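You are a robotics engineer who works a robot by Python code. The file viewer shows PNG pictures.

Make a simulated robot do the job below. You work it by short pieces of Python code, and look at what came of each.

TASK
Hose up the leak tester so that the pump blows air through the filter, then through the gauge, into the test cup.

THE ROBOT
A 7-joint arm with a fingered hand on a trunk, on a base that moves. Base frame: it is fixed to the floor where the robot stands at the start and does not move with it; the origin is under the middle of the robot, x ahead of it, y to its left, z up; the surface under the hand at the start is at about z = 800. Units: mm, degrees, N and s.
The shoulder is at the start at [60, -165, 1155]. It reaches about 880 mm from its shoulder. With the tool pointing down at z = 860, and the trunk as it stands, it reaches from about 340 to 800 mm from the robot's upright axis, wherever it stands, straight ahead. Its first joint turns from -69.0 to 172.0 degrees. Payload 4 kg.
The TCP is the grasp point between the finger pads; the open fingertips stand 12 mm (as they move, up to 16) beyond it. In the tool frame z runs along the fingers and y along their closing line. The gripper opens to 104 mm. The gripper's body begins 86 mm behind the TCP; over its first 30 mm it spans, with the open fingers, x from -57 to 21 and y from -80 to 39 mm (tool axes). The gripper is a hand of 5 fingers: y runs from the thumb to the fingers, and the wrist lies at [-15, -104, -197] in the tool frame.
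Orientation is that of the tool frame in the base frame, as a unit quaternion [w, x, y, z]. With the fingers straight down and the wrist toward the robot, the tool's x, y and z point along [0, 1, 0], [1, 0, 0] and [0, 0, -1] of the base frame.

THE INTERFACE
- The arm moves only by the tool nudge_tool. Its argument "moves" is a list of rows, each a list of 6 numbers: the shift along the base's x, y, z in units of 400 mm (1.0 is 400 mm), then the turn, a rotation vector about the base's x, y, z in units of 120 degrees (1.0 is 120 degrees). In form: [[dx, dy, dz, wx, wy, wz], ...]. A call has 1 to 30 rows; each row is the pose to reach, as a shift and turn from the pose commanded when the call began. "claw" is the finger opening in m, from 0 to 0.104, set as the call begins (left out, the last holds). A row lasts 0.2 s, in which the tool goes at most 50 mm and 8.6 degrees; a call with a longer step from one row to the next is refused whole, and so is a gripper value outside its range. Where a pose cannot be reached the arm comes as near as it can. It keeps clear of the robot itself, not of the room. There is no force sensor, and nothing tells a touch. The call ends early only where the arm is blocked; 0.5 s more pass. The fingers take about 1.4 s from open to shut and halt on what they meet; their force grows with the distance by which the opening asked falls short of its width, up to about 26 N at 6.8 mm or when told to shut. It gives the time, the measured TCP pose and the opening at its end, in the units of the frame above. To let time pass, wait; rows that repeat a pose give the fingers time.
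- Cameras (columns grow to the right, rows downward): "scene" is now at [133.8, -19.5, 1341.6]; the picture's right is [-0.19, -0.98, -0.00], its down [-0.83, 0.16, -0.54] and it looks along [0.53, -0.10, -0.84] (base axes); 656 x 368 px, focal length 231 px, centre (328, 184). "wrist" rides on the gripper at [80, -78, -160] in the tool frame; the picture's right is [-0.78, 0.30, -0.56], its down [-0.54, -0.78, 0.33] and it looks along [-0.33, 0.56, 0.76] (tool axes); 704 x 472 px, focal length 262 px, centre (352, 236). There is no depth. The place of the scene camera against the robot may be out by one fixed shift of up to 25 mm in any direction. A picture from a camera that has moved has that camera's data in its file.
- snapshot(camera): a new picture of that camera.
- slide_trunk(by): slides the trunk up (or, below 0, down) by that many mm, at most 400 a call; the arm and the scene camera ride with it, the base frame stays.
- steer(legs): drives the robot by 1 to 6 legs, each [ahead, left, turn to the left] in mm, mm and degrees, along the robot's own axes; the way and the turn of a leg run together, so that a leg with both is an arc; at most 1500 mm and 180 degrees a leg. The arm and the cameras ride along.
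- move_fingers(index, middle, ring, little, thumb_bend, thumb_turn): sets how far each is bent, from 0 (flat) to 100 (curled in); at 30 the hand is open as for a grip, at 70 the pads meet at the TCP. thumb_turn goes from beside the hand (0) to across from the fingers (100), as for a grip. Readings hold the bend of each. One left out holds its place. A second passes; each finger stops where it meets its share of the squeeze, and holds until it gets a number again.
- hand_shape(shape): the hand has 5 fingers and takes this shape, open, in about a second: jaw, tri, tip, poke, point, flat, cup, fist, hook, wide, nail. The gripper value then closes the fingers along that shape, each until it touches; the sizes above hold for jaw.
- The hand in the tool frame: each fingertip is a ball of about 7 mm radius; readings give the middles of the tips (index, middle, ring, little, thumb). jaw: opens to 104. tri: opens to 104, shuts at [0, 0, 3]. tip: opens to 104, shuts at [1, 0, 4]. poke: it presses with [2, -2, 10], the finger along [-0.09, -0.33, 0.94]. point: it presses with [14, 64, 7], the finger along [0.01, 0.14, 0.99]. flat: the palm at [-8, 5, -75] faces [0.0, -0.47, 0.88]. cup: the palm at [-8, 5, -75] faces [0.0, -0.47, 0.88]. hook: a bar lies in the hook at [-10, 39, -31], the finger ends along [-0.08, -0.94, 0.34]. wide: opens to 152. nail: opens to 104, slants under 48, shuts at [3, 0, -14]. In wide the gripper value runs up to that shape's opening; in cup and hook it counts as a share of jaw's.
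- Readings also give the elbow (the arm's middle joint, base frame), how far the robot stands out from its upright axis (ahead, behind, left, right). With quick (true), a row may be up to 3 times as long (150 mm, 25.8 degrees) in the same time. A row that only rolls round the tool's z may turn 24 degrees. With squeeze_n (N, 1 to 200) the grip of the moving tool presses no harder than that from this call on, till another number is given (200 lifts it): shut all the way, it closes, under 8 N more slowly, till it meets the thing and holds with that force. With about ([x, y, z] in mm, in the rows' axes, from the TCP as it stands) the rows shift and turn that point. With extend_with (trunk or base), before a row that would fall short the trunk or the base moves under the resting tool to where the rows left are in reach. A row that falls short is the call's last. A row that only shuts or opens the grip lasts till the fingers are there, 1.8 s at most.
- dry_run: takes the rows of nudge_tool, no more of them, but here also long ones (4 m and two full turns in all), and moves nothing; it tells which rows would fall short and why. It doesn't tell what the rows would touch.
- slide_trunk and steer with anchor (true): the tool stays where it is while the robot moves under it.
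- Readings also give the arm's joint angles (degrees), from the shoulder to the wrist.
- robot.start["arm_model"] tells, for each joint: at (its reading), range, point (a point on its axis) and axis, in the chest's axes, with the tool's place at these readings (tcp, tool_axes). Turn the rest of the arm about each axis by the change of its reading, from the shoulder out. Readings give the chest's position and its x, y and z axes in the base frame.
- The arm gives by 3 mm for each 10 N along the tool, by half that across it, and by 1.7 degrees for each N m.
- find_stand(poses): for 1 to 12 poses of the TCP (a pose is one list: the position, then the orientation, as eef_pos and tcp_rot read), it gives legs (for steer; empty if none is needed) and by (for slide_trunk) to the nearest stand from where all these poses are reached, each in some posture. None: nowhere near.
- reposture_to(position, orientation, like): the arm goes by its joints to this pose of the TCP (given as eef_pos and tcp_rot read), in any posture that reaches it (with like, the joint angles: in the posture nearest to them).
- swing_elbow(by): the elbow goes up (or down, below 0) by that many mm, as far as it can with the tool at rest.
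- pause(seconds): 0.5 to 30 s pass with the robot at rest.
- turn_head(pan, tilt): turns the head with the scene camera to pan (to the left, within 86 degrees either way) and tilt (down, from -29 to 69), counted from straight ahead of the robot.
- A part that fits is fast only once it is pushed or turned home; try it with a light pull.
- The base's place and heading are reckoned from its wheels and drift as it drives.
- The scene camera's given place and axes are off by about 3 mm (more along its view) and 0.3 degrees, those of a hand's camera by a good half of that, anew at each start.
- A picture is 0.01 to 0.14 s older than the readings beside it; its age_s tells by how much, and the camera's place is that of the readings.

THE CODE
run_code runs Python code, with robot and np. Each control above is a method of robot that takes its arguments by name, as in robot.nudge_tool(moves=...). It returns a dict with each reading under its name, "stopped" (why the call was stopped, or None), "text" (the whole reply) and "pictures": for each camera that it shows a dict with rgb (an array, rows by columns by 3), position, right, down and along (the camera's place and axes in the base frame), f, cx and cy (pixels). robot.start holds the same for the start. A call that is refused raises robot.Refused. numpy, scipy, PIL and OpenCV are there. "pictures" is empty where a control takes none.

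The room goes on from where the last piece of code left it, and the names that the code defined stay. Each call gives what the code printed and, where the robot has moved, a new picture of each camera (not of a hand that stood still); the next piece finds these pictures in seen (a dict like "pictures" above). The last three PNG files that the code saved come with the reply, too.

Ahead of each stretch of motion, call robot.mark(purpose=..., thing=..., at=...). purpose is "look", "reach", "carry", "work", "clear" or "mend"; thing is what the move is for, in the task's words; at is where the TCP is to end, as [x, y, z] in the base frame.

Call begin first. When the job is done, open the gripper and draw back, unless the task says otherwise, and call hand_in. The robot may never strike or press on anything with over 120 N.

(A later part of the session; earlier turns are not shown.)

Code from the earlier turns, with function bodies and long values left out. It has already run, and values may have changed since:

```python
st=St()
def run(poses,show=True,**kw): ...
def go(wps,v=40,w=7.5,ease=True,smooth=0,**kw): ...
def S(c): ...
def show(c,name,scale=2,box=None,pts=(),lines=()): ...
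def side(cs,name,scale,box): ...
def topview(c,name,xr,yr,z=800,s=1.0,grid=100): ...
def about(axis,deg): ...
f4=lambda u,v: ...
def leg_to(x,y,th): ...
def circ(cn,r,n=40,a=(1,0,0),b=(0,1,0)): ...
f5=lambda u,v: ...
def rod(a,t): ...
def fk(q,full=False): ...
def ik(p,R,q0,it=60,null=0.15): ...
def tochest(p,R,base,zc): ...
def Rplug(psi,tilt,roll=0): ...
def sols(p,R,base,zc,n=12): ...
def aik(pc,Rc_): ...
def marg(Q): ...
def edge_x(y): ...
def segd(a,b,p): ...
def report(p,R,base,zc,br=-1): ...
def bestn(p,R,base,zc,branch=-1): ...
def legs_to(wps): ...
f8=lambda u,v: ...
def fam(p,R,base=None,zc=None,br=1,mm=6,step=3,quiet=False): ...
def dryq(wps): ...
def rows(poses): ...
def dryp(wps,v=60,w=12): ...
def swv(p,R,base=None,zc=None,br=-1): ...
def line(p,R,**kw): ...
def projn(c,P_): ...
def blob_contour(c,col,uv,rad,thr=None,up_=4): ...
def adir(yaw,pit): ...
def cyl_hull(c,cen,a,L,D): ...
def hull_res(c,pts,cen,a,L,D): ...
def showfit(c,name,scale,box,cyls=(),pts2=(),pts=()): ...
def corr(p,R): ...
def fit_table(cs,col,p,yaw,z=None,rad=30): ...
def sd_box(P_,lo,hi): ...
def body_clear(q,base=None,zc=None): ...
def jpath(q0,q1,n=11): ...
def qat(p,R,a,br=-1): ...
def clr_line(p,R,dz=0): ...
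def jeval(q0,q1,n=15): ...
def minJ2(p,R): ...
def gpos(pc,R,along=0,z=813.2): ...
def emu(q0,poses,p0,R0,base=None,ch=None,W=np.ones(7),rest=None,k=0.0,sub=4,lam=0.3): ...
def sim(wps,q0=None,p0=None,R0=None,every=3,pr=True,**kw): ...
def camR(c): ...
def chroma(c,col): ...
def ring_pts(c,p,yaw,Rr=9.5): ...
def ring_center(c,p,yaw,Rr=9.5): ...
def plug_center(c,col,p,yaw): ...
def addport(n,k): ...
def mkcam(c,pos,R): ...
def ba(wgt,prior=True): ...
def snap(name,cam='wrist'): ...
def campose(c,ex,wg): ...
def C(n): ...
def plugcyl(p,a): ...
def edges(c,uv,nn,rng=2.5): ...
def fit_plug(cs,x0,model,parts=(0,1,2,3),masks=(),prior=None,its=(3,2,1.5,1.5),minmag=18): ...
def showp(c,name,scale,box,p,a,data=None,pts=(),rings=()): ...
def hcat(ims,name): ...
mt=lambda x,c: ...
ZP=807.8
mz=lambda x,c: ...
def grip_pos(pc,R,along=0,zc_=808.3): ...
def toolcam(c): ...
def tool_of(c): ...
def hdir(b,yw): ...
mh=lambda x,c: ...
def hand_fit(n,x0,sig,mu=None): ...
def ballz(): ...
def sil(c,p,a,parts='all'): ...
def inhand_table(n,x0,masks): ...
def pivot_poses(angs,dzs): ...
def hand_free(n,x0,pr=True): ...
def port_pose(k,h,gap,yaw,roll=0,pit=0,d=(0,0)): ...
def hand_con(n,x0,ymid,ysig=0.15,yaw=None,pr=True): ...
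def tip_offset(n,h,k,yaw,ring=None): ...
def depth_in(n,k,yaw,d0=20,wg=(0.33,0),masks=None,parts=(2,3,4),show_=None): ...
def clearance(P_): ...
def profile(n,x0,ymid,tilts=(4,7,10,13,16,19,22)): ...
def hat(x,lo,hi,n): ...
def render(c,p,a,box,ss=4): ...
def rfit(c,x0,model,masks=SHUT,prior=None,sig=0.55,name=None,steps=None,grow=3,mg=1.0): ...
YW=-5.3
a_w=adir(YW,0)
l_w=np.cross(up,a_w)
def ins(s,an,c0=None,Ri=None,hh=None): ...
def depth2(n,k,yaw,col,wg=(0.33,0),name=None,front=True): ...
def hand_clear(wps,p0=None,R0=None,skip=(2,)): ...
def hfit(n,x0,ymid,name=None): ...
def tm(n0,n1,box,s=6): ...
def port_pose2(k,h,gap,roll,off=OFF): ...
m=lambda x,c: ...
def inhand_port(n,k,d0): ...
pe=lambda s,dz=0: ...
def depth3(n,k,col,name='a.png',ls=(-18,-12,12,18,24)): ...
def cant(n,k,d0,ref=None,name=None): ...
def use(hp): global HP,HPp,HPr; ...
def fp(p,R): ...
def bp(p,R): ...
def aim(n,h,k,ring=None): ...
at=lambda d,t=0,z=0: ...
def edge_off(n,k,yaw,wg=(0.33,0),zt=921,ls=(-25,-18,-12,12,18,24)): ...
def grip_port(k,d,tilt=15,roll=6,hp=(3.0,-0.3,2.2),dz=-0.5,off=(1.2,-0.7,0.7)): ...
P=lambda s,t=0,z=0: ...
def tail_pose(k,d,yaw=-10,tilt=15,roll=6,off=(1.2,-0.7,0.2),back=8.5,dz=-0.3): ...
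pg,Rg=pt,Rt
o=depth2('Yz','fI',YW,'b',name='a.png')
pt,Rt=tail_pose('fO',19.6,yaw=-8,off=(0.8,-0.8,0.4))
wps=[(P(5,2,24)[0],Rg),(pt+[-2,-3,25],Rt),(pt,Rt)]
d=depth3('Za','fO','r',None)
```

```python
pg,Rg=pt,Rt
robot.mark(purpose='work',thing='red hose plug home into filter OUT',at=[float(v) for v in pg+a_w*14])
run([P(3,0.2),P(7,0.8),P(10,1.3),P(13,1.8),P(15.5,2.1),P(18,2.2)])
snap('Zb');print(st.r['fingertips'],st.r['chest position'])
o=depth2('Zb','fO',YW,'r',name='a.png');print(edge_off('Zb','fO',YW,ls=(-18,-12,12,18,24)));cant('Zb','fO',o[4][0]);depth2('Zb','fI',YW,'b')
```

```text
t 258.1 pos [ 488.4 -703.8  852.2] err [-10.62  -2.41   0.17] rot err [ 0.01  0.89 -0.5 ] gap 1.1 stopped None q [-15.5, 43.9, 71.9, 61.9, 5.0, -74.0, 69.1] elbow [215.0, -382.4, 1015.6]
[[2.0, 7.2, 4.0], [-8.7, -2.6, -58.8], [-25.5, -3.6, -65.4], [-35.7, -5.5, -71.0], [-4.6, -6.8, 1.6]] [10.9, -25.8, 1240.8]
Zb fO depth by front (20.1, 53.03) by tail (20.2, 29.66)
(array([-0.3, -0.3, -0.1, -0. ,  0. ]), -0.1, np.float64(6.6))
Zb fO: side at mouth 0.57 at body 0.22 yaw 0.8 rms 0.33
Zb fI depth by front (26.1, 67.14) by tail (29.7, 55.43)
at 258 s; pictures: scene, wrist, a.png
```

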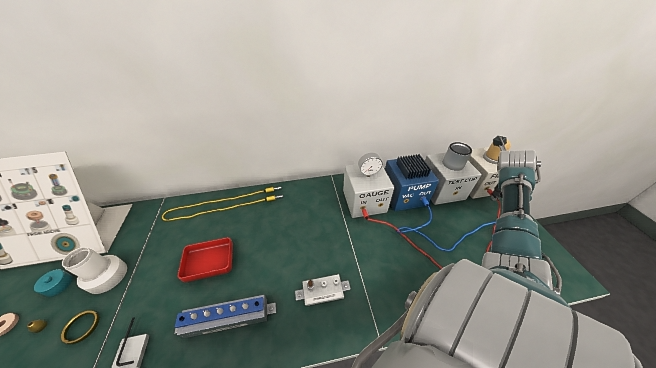

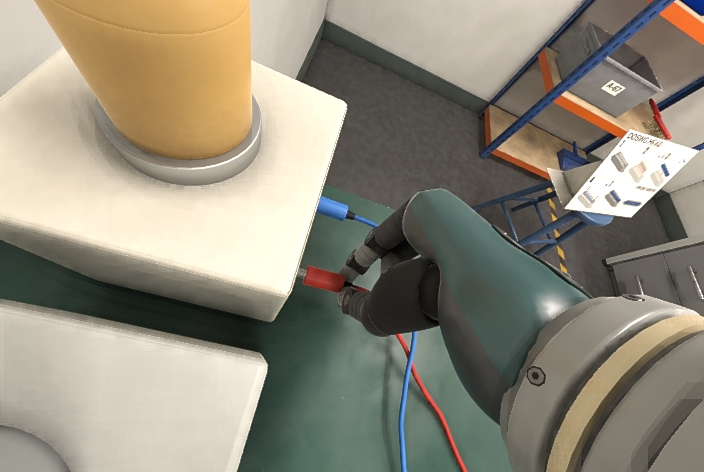

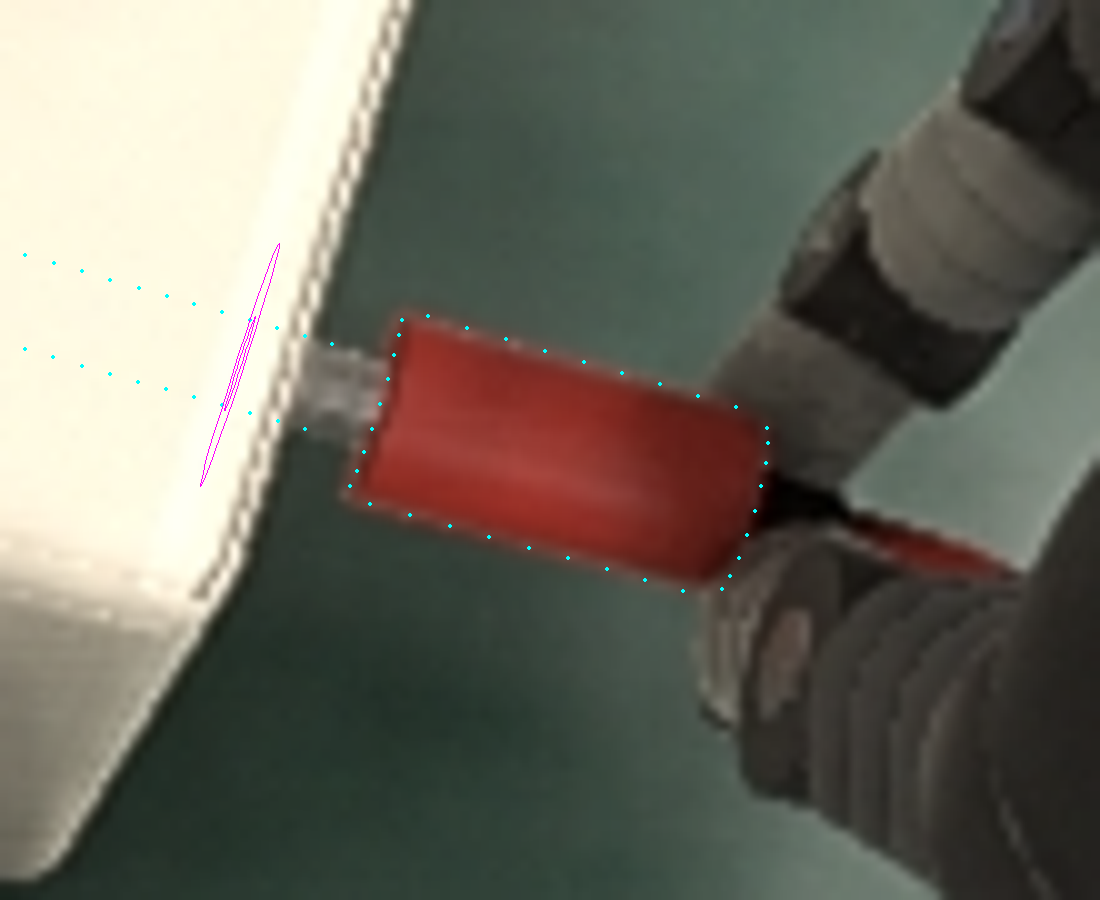

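```python
run([P(15,3.2),P(15,4.5),P(16.5,4.5,0.0)])
snap('Zc');print(st.r['fingertips'])
o=depth2('Zc','fO',YW,'r',name='a.png');cant('Zc','fO',o[4][0]);cant('Za','fO',19)
```

```text
t 259.1 pos [ 493.5 -701.   851.2] err [-4.24 -2.04 -0.83] rot err [-0.17  0.55 -0.3 ] gap 1.5 stopped None q [-15.4, 43.6, 71.8, 62.7, 4.9, -74.0, 69.3] elbow [217.2, -380.2, 1015.9]
[[2.0, 7.2, 4.0], [-8.7, -2.6, -58.8], [-25.5, -3.6, -65.4], [-35.7, -5.5, -71.0], [-3.9, -6.0, 1.7]]
Zc fO depth by front (22.3, 47.7) by tail (26.3, 28.94)
Zc fO: side at mouth 1.50 at body 1.05 yaw 1.5 rms 0.45
Za fO: side at mouth 0.59 at body 0.61 yaw -0.1 rms 0.31
at 259 s; pictures: scene, wrist, a.png
```

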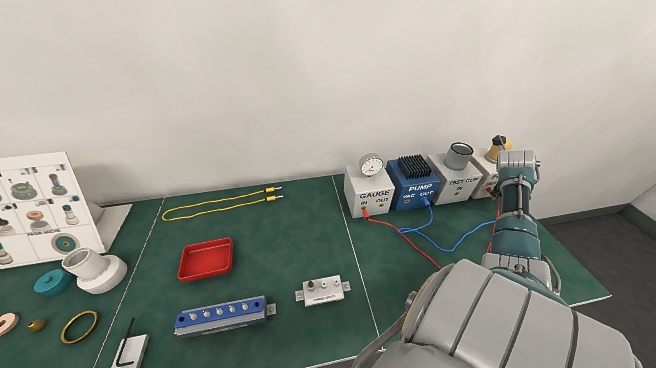

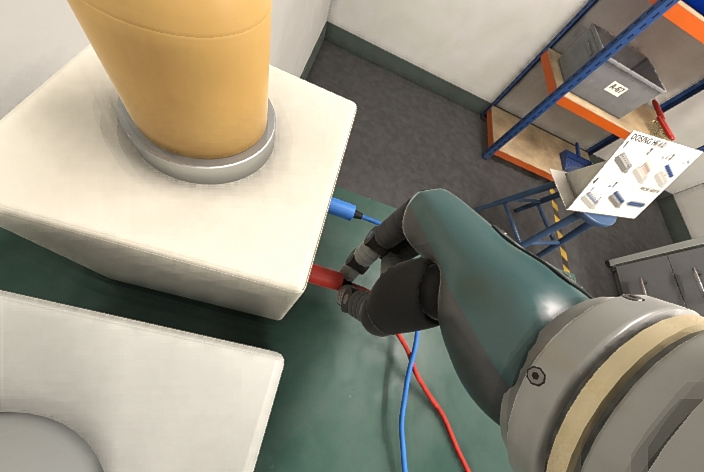

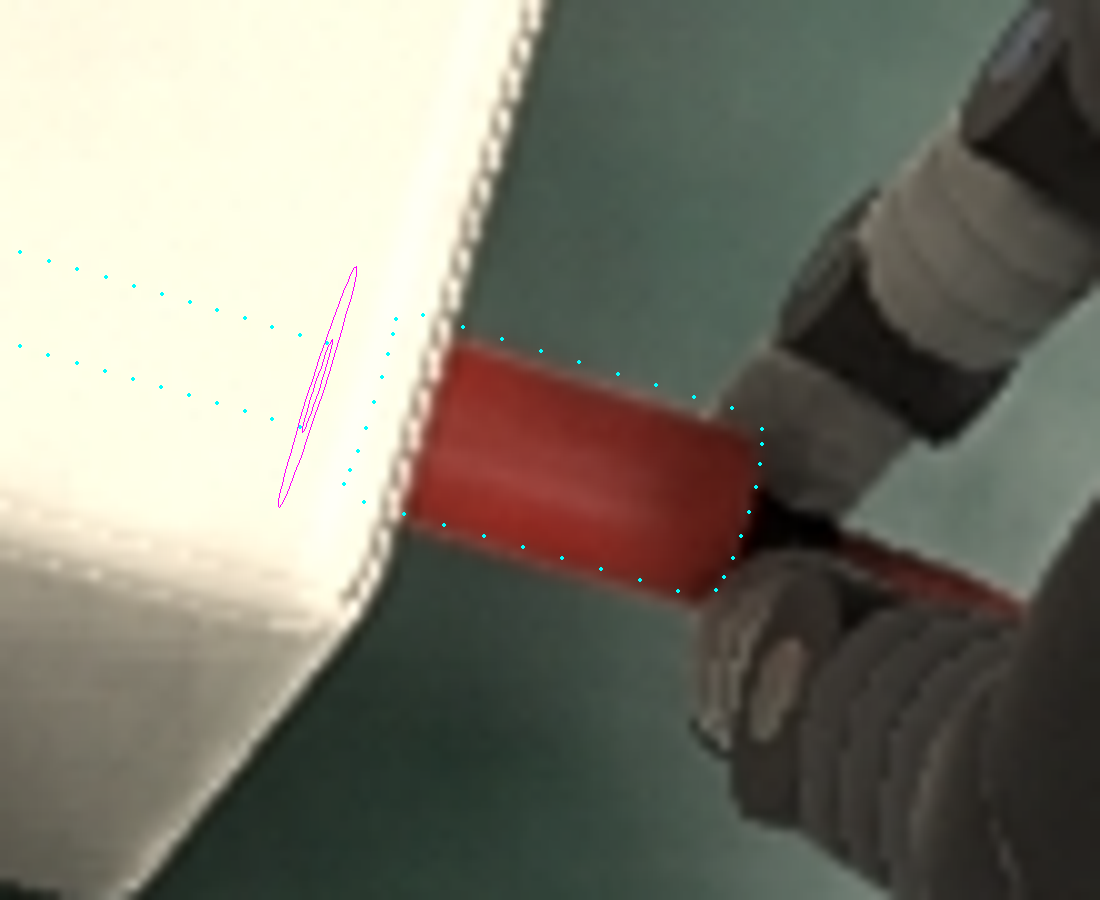

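```python
run([P(19,4.3),P(21.5,4.4),P(23.5,4.6)])
snap('Zd')
o=depth2('Zd','fO',YW,'r',name='a.png');print(edge_off('Zd','fO',YW,ls=(-18,-12,12,18,24)));depth2('Zd','fI',YW,'b')
pt,Rt=tail_pose('gI',20,yaw=-6,off=(0.8,-0.9,0.5));print(pt)
wps=[(P(6,2,30)[0],Rg),([485,-560,895],Rplug(-3,15,6)),([505,-330,892],Rplug(-5,15,6)),(pt+[-3,-3,26],Rt),(pt,Rt)]
hand_clear(wps,p0=P(11)[0]);sim(wps+[(pt+a_w*24,Rt)]);print(dryp(wps+[(pt+a_w*24,Rt)]))
topview(S(snap('Zds','scene')),'b.png',(280,650),(-850,-150),z=807.8,s=1.8)
```

```text
t 259.9 pos [ 497.  -702.2  851.4] err [-7.72 -2.69 -0.63] rot err [-0.03  0.66 -0.4 ] gap 1.5 stopped None q [-14.6, 44.5, 71.0, 61.2, 4.6, -73.7, 69.6] elbow [225.3, -385.1, 1020.9]
Zd fO depth by front (20.5, 36.35) by tail (29.8, 25.92)
(array([-0.6, -0.7, -0.5, -0.6, -0.1]), -0.55, np.float64(14.9))
Zd fI depth by front (20.7, 59.9) by tail (29.2, 47.87)
[ 522.04 -259.7   852.01]
hand clear: boxes 22 (part (0, -20, 3) at [ 491 -702  858]); tops 35 (part (80, -78, -160) at [ 491 -702  858])
15 rows; end [   2   14   26  111  -24 -112   99] min margin 0 joint 6 row 13 arm clear 57 body 13 [1, 0] min|J6| 75 maxJ2 45
9 rows: every row is in reach
at 260 s; pictures: scene, wrist, a.png, b.png
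```

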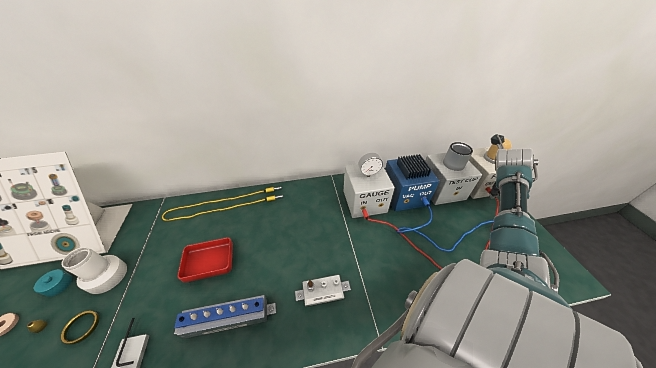

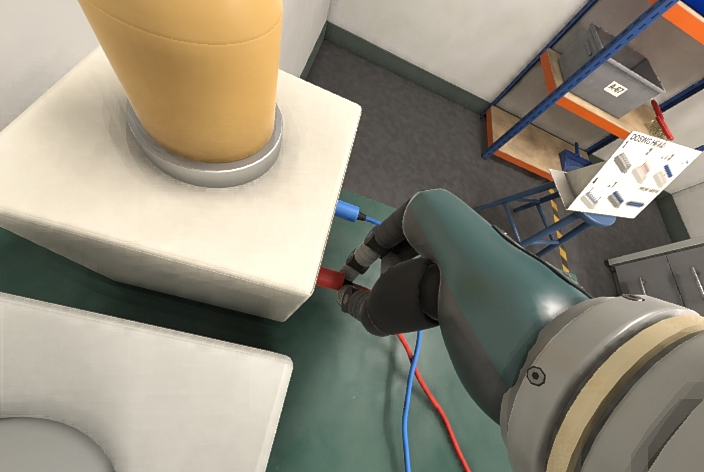

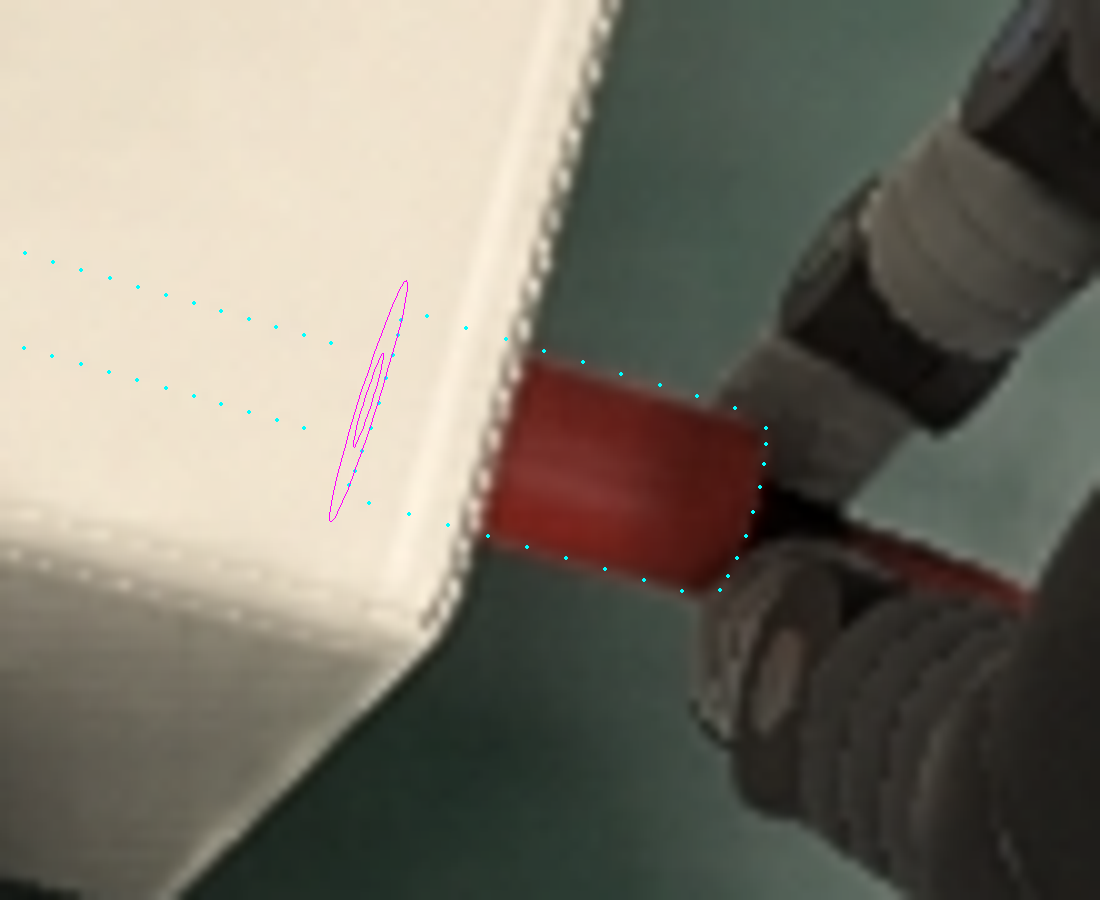

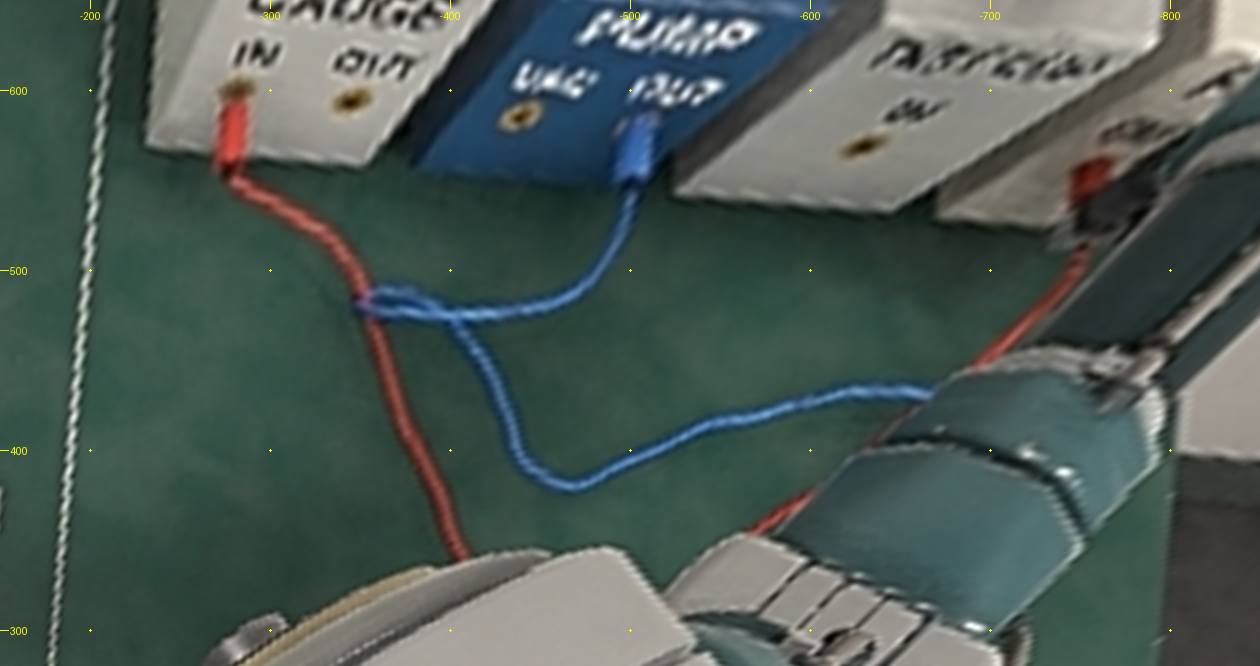

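```python
for yaw,tilt,roll in[(-6,15,6),(-6,20,12),(-4,18,14),(0,18,10),(-6,24,10),(-8,20,18)]:
    pt,Rt=tail_pose('gI',20,yaw=yaw,tilt=tilt,roll=roll,off=(0.8,-0.9,0.5))
    wps=[(P(6,2,30)[0],Rg),([485,-560,895],Rplug(-3,16,8)),([505,-330,892],Rt),(pt+[-3,-3,26],Rt),(pt,Rt)]
    print(yaw,tilt,roll,end=' ');o=sim(wps);hand_clear([(pt+a_w*16,Rt)],p0=pt,R0=Rt)
```

```text
-6 15 6 14 rows; end [  -2   12   27  115  -24 -113   99] min margin 0 joint 6 row 12 arm clear 57 body 18 [1, 0] min|J6| 75 maxJ2 45
hand clear: boxes 21 (part (0, -20, 3) at [ 538 -261  852]); tops 43 (part (80, -78, -160) at [ 538 -261  852])
-6 20 12 14 rows; end [  -3    8   32  119  -21 -107  100] min margin 4 joint 6 row 12 arm clear 59 body 18 [1, 0] min|J6| 75 maxJ2 45
hand clear: boxes 21 (part (0, -20, 3) at [ 538 -261  852])
-4 18 14 14 rows; end [  -3    9   33  119  -16 -108   98] min margin 3 joint 6 row 12 arm clear 59 body 18 [1, 0] min|J6| 75 maxJ2 45
hand clear: boxes 22 (part (0, -20, 3) at [ 538 -262  852]); tops 43 (part (80, -78, -160) at [ 538 -262  852])
0 18 10 14 rows; end [  -5   10   30  119  -18 -107   96] min margin 5 joint 6 row 12 arm clear 62 body 18 [1, 0] min|J6| 75 maxJ2 45
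hand clear: boxes 23 (part (4, 35, -15) at [ 538 -261  852])
-6 24 10 14 rows; end [  -4    5   31  120  -25 -103  102] min margin 9 joint 6 row 12 arm clear 64 body 18 [1, 0] min|J6| 75 maxJ2 45
hand clear: boxes 21 (part (0, -20, 3) at [ 537 -261  852])
-8 20 18 14 rows; end [  -2    7   36  119  -16 -107  100] min margin 4 joint 6 row 12 arm clear 58 body 18 [1, 0] min|J6| 75 maxJ2 45
hand clear: boxes 21 (part (0, -20, 3) at [ 538 -262  852])
at 260 s; pictures: none, as the robot has not moved
```

```python
pt,Rt=tail_pose('gI',20,yaw=-6,tilt=21,roll=8,off=(0.6,-1.0,0.6))
robot.mark(purpose='clear',thing='red hose plug in filter OUT',at=[float(v) for v in P(6,2,30)[0]])
run([P(17,2.5),P(12.5,1.0)])
run([P(12,0.8),P(11,0.6),P(10,0.6,2)],claw=0.018)
wps=[(P(6,2,30)[0],Rg),([485,-560,895],Rplug(-3,17,8)),([505,-330,892],Rt),(pt+[-2,-2,26],Rt)]
robot.mark(purpose='mend',thing='red hose plug in gauge IN, not yet home',at=[float(v) for v in pt])
go(wps,v=42,smooth=0.8);go([(pt,Rt)],v=12)
snap('Ze')
d=depth3('Ze','gI','r',None);cant('Ze','gI',d);hp=inhand_port('Ze','gI',d)
showp(C('Ze'),'b.png',7,(265,200,405,330),None,None)
```

```text
t 260.6 pos [ 494.9 -702.5  852. ] err [ 1.47 -0.43 -0.03] rot err [-0.12  0.31 -0.07] gap 1.5 stopped None q [-15.6, 43.6, 72.4, 62.6, 5.3, -73.5, 68.8] elbow [218.0, -383.5, 1015.3]
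t 262.2 pos [ 491.5 -702.5  854.8] err [ 0.6  -0.26  0.77] rot err [-0.15  0.19  0.04] gap 18.2 stopped None q [-16.1, 43.2, 73.0, 63.7, 5.6, -74.0, 68.4] elbow [212.8, -381.6, 1015.1]
t 265.9 pos [ 522.2 -263.6  878.2] err [ 2.29 -1.97  0.45] rot err [-0.04  0.32  0.16] gap 17.9 stopped None q [-3.1, 10.2, 28.8, 122.7, -24.5, -111.9, 98.9] elbow [179.2, -200.2, 907.6]
t 267.0 pos [ 522.4 -260.6  853. ] err [ 0.49 -0.97  1.25] rot err [-0.06  0.31  0.27] gap 17.8 stopped None q [-4.6, 8.8, 28.0, 119.8, -24.6, -107.7, 101.7] elbow [169.9, -198.9, 907.2]
Ze gI depth by front (18.7, 77.21) by tail (18.8, 42.66)
  edge (array([-1.7, -0.8, -2.9, -2.1, -0.7]), -1.65, np.float64(-23.0)) -> depth 20.2
Ze gI: side at mouth 1.03 at body 1.18 yaw -0.4 rms 0.39
Ze depth, side [18.7   1.17] 0.35 in hand [19.75 -2.93 11.2 ]
at 267 s; pictures: scene, wrist, b.png
```

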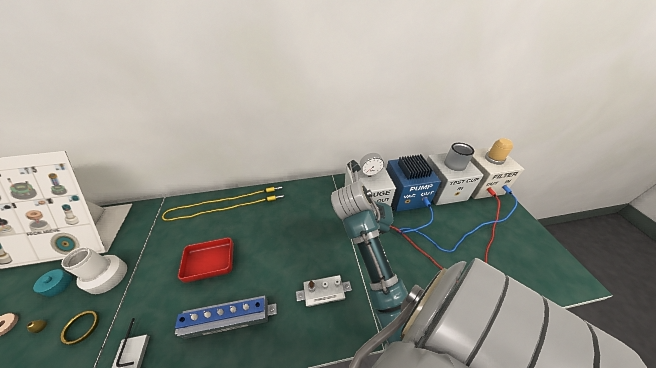

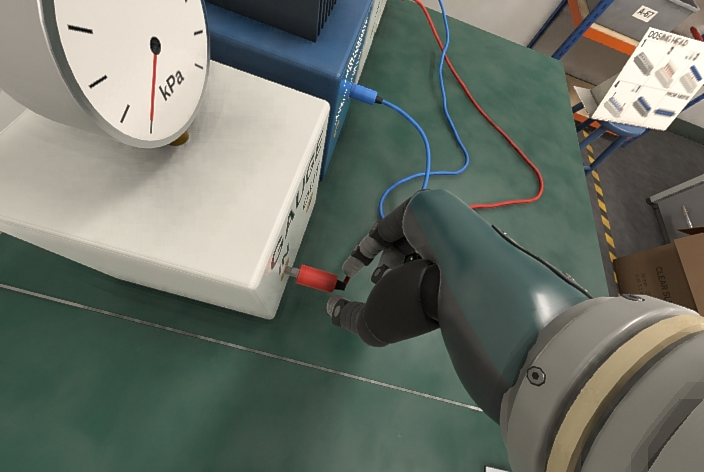

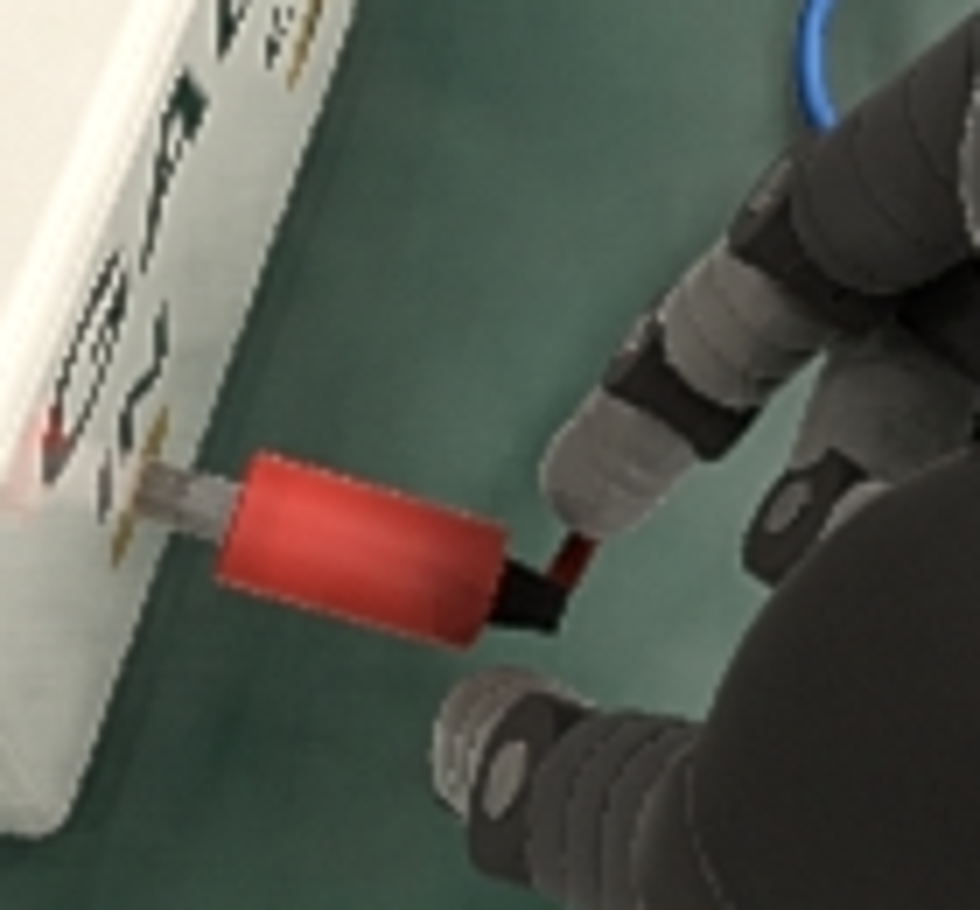

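```python
pg,Rg=pt-a_w*0.5+l_w*0.5,Rt
run([P(0)]*4,claw=0,squeeze_n=10)
print(st.r['fingertips'])
robot.mark(purpose='work',thing='red hose plug home into gauge IN',at=[float(v) for v in pg+a_w*14])
run([P(3,0.4),P(7,1.2),P(10,2.0),P(13,2.8),P(15,3.2),P(16.5,3.4)])
snap('Zf');print(st.r['fingertips'],st.r['chest position'])
o=depth2('Zf','gI',YW,'r',name='a.png');cant('Zf','gI',o[4][0])
showp(C('Zf'),'b.png',7,(265,200,405,330),None,None)
```

```text
t 268.9 pos [ 522.5 -261.1  852.6] err [ 1.04 -2.02  0.85] rot err [-0.04  0.32  0.16] gap 0.7 stopped None q [-4.7, 8.8, 28.0, 119.8, -24.6, -107.7, 101.7] elbow [168.6, -193.0, 902.6]
[[1.3, 5.2, 3.7], [-7.5, -3.3, -53.0], [-25.6, -7.1, -59.7], [-36.0, -6.7, -65.7], [-0.5, -11.3, 2.9]]
t 270.6 pos [ 532.2 -261.6  853.2] err [-6.   -4.38  1.45] rot err [-0.22  0.83 -0.44] gap 0.0 stopped None q [-2.3, 9.7, 27.8, 117.1, -25.1, -108.1, 101.5] elbow [183.4, -193.6, 908.2]
[[2.4, 5.3, 4.9], [-8.0, -2.1, -57.8], [-24.7, -3.9, -66.3], [-36.5, -5.8, -70.2], [-2.5, -8.6, 3.4]] [13.3, -25.6, 1241.1]
Zf gI depth by front (26.7, 60.74) by tail (27.2, 26.25)
Zf gI: side at mouth 0.09 at body 0.83 yaw -2.5 rms 0.57
at 271 s; pictures: scene, wrist, a.png, b.png
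```

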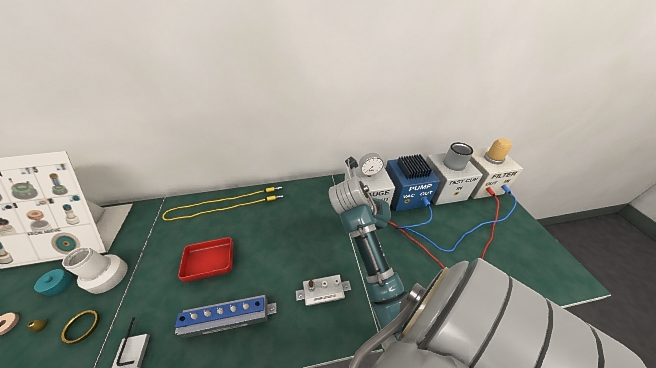

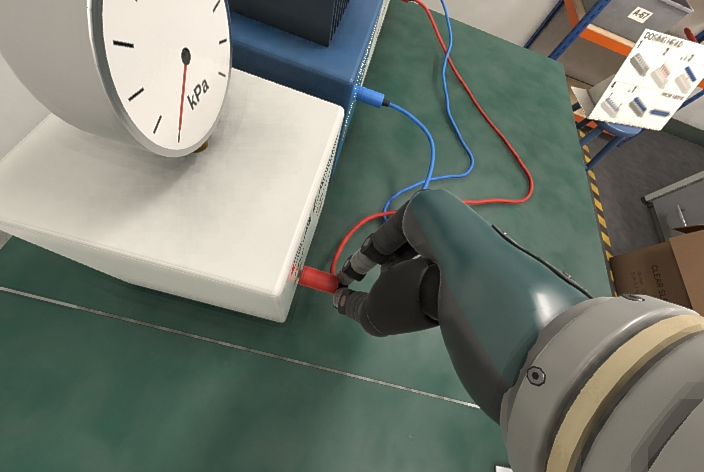

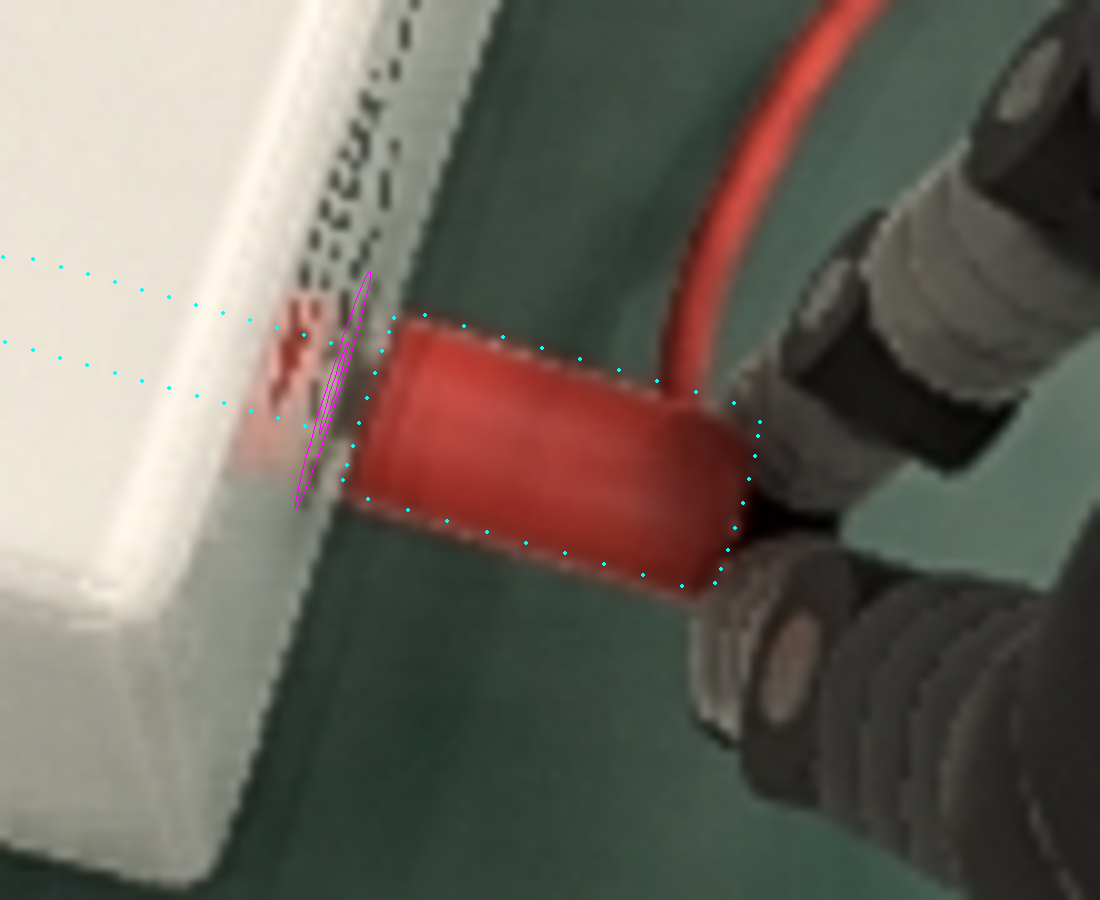

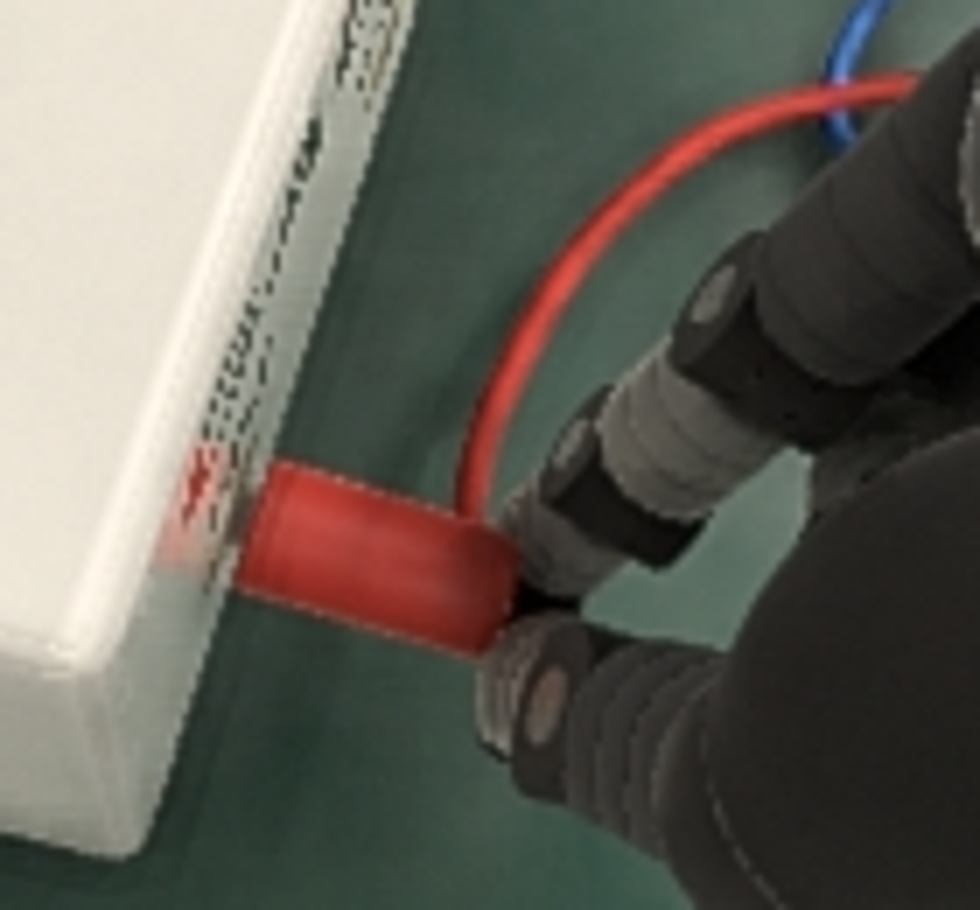

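```python
run([P(19,2.8),P(21.5,2.6),P(23,2.6)])
snap('Zg');print(st.r['fingertips'],st.r['chest position'])
o=depth2('Zg','gI',YW,'r',name='a.png');cant('Zg','gI',o[4][0]);print(edge_off('Zg','gI',YW,ls=(-25,-18,18,24)))
cs=S(snap('Zgs','scene'));topview(cs,'b.png',(330,880),(-400,480),z=805,s=1.4)
```

```text
t 271.4 pos [ 535.6 -262.8  852.7] err [-9.   -4.18  0.95] rot err [-0.05  1.16 -0.51] gap 0.0 stopped None q [-1.5, 10.0, 27.8, 116.0, -25.1, -108.2, 101.4] elbow [187.9, -194.9, 906.1]
[[2.4, 5.3, 4.9], [-8.0, -2.1, -57.8], [-24.7, -3.9, -66.3], [-36.5, -5.8, -70.2], [-2.8, -8.8, 3.3]] [10.2, -25.0, 1241.4]
Zg gI depth by front (33.0, 42.95) by tail (30.0, 26.1)
Zg gI: side at mouth 0.10 at body 0.68 yaw -2.4 rms 0.32
(array([-3.2, -3.3, -2.2, -3. ]), -3.1, np.float64(-6.3))
at 271 s; pictures: scene, wrist, a.png, b.png
```

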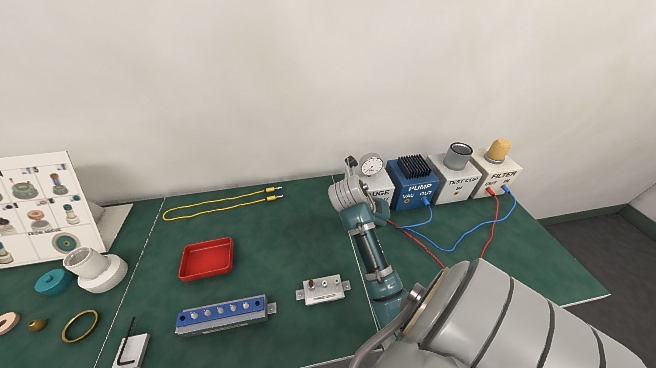

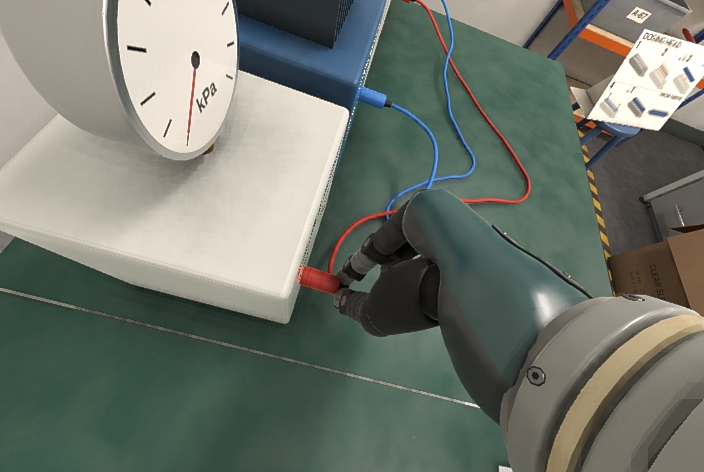

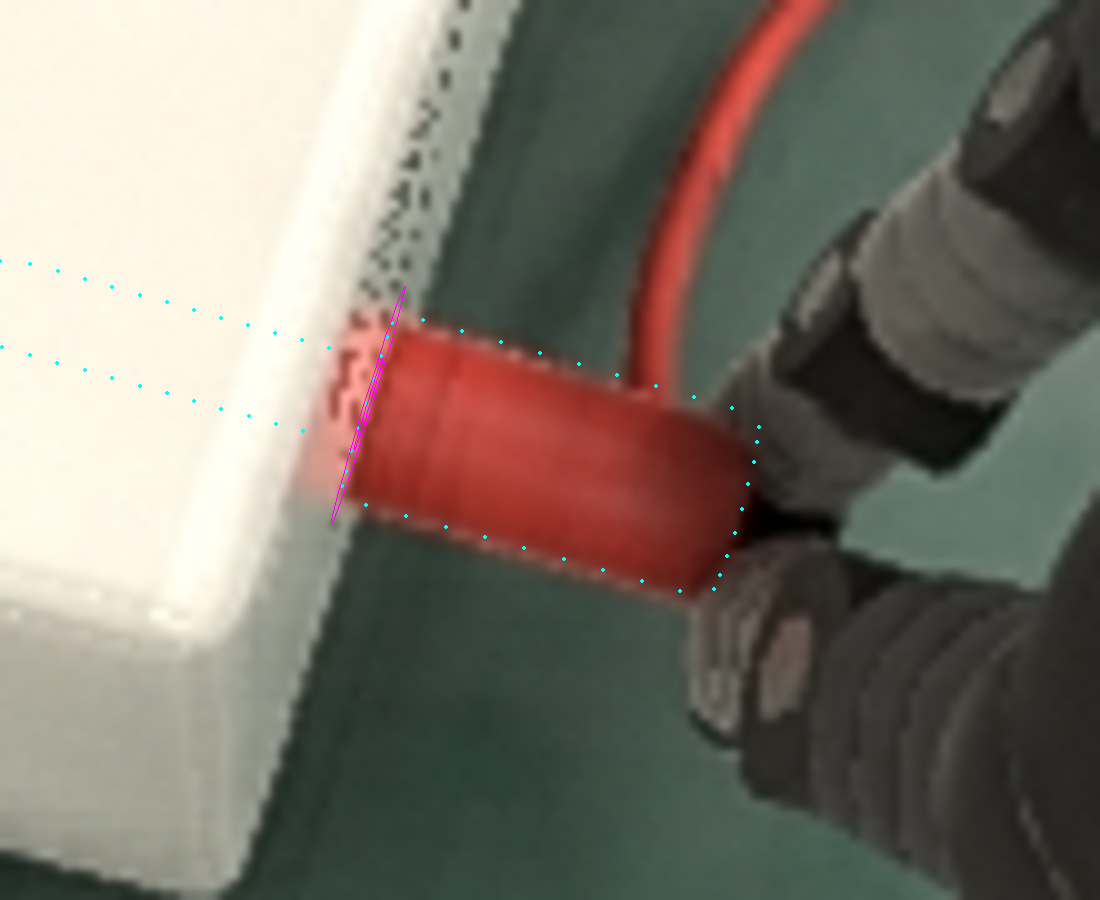

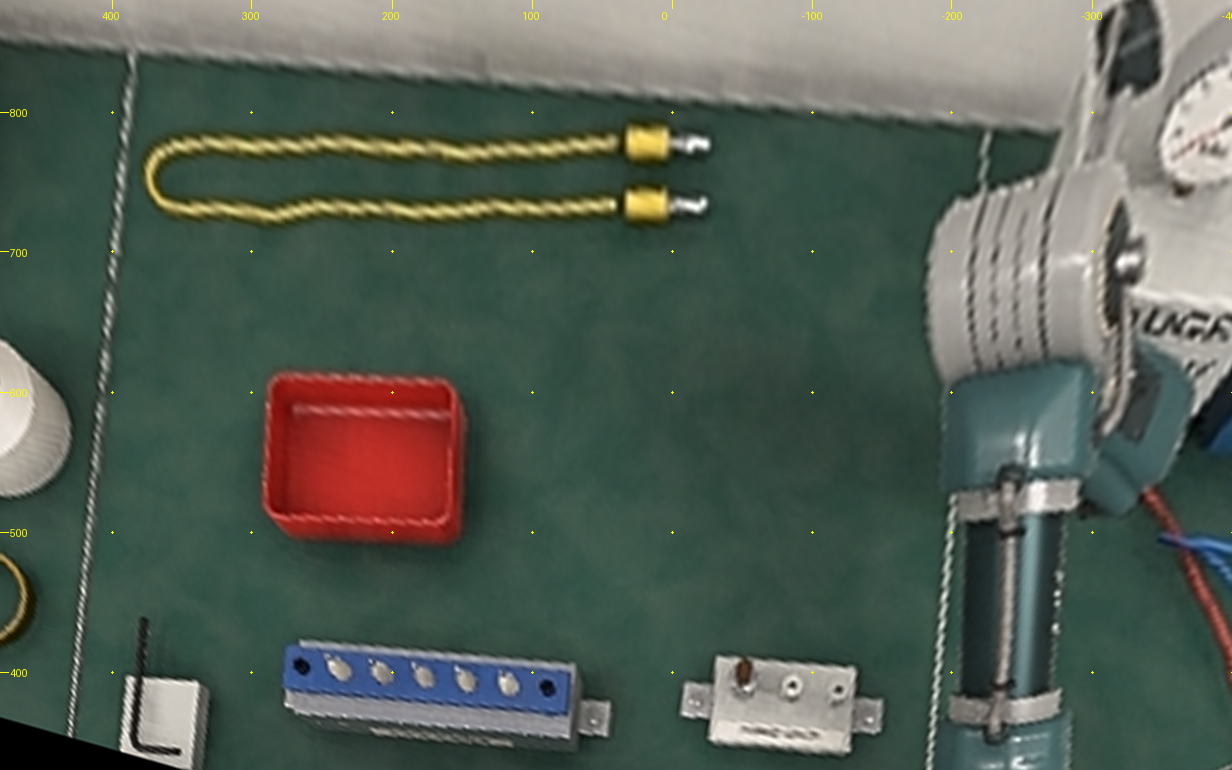

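```python
WG=(0.3,0.2)
py2=np.array([735.0,18.2,ZP]);Ry=Rplug(90,0);gy=grip_pos(py2,Ry,0,808.1)
p_up=P(8,2,32)[0]
w0=[(p_up,Rg),([540,-150,895],Rplug(25,14,3)),([650,-30,875],Rplug(70,5)),(gy+[-3,-2,26],Ry),(gy,Ry)]
hand_clear(w0[1:],p0=p_up);o0=sim(w0)
for (x_,y_) in[(620,-20),(560,-20),(640,-90),(600,60),(540,-100)]:
  for ps in(160,175):
    Rs=Rplug(ps,0);g=grip_pos([x_,y_,ZP],Rs,0,808.3)
    print((x_,y_),ps)
    o=sim([(gy+[-5,0,30],Ry),(g+[0,0,25],Rs),(g,Rs)],*o0)
    Rk=Rplug(ps-195,12)
    o=sim([(g+[0,0,40],Rs),(g+[0,0,50],Rplug(ps-70,3)),(g+[0,0,50],Rplug(ps-140,8)),(g+[0,0,28],Rk),(g,Rk)],*o)
```

```text
hand clear: boxes 9 (part (10, 55, -45) at [ 539 -169  893]); wall 23 (part (10, 55, -45) at [735  19 812])
17 rows; end [ 31  23 -14  71   6 -67  36] min margin 4 joint 6 row 2 arm clear 56 body -1 [1, 2] min|J6| 67 maxJ2 25
(620, -20) 160
12 rows; end [ 16  44 -14  85  68 -62 -39] min margin 44 joint 6 row 2 arm clear 69 body -1 [1, 2] min|J6| 62 maxJ2 45
29 rows; end [  40   -7   21   57  -53 -115  136] min margin 0 joint 6 row 22 arm clear 44 body -1 [1, 2] min|J6| 63 maxJ2 46
(620, -20) 175
14 rows; end [ 21  43 -16  78  76 -70 -58] min margin 44 joint 6 row 13 arm clear 67 body -1 [1, 2] min|J6| 62 maxJ2 44
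29 rows; end [  33   -3    8   67  -44 -114  125] min margin 0 joint 6 row 25 arm clear 42 body -1 [1, 2] min|J6| 63 maxJ2 46
(560, -20) 160
12 rows; end [  5  48 -13  98  66 -59 -31] min margin 44 joint 4 row 10 arm clear 88 body -1 [1, 2] min|J6| 59 maxJ2 49
29 rows; end [  32  -17   27   74  -64 -114  128] min margin 0 joint 6 row 20 arm clear 46 body -1 [1, 2] min|J6| 61 maxJ2 50
(560, -20) 175
14 rows; end [ 10  47 -15  93  76 -65 -50] min margin 44 joint 6 row 2 arm clear 77 body -1 [1, 2] min|J6| 62 maxJ2 48
29 rows; end [  25  -12   14   82  -56 -114  119] min margin 0 joint 6 row 23 arm clear 40 body -1 [1, 2] min|J6| 62 maxJ2 50
(640, -90) 160
12 rows; end [ 13  48  -8  79  76 -64 -50] min margin 45 joint 6 row 1 arm clear 16 body -1 [1, 2] min|J6| 61 maxJ2 49
29 rows; end [  38    2   19   60  -46 -115  131] min margin 0 joint 6 row 23 arm clear 19 body -1 [1, 2] min|J6| 60 maxJ2 51
(640, -90) 175
14 rows; end [ 19  47 -11  71  82 -73 -68] min margin 41 joint 6 row 13 arm clear 11 body -1 [1, 2] min|J6| 61 maxJ2 48
29 rows; end [  30    6    7   70  -37 -114  122] min margin 0 joint 6 row 26 arm clear 13 body -1 [1, 2] min|J6| 60 maxJ2 51
(600, 60) 160
12 rows; end [ 21  37 -21  87  58 -63 -29] min margin 44 joint 6 row 2 arm clear 88 body -1 [1, 2] min|J6| 63 maxJ2 38
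29 rows; end [  45  -14   22   48  -55 -114  145] min margin 0 joint 6 row 21 arm clear 46 body -1 [1, 2] min|J6| 65 maxJ2 39
(600, 60) 175
14 rows; end [ 25  37 -22  81  69 -68 -48] min margin 44 joint 6 row 2 arm clear 88 body -1 [1, 2] min|J6| 64 maxJ2 38
29 rows; end [  38  -11    8   59  -49 -114  133] min margin 0 joint 6 row 24 arm clear 46 body -1 [1, 2] min|J6| 66 maxJ2 39
(540, -100) 160
12 rows; end [-11  55   0 102  76 -55 -39] min margin 41 joint 4 row 10 arm clear 52 body -1 [1, 2] min|J6| 55 maxJ2 56
29 rows; end [  24  -14   28   88  -62 -114  118] min margin 0 joint 6 row 21 arm clear 45 body -1 [1, 2] min|J6| 55 maxJ2 58
(540, -100) 175
14 rows; end [ -5  55  -3  96  85 -63 -58] min margin 44 joint 6 row 2 arm clear 39 body -1 [1, 2] min|J6| 59 maxJ2 56
29 rows; end [  16   -8   16   94  -53 -114  111] min margin 0 joint 6 row 24 arm clear 44 body -1 [1, 2] min|J6| 56 maxJ2 58
at 271 s; pictures: none, as the robot has not moved
```

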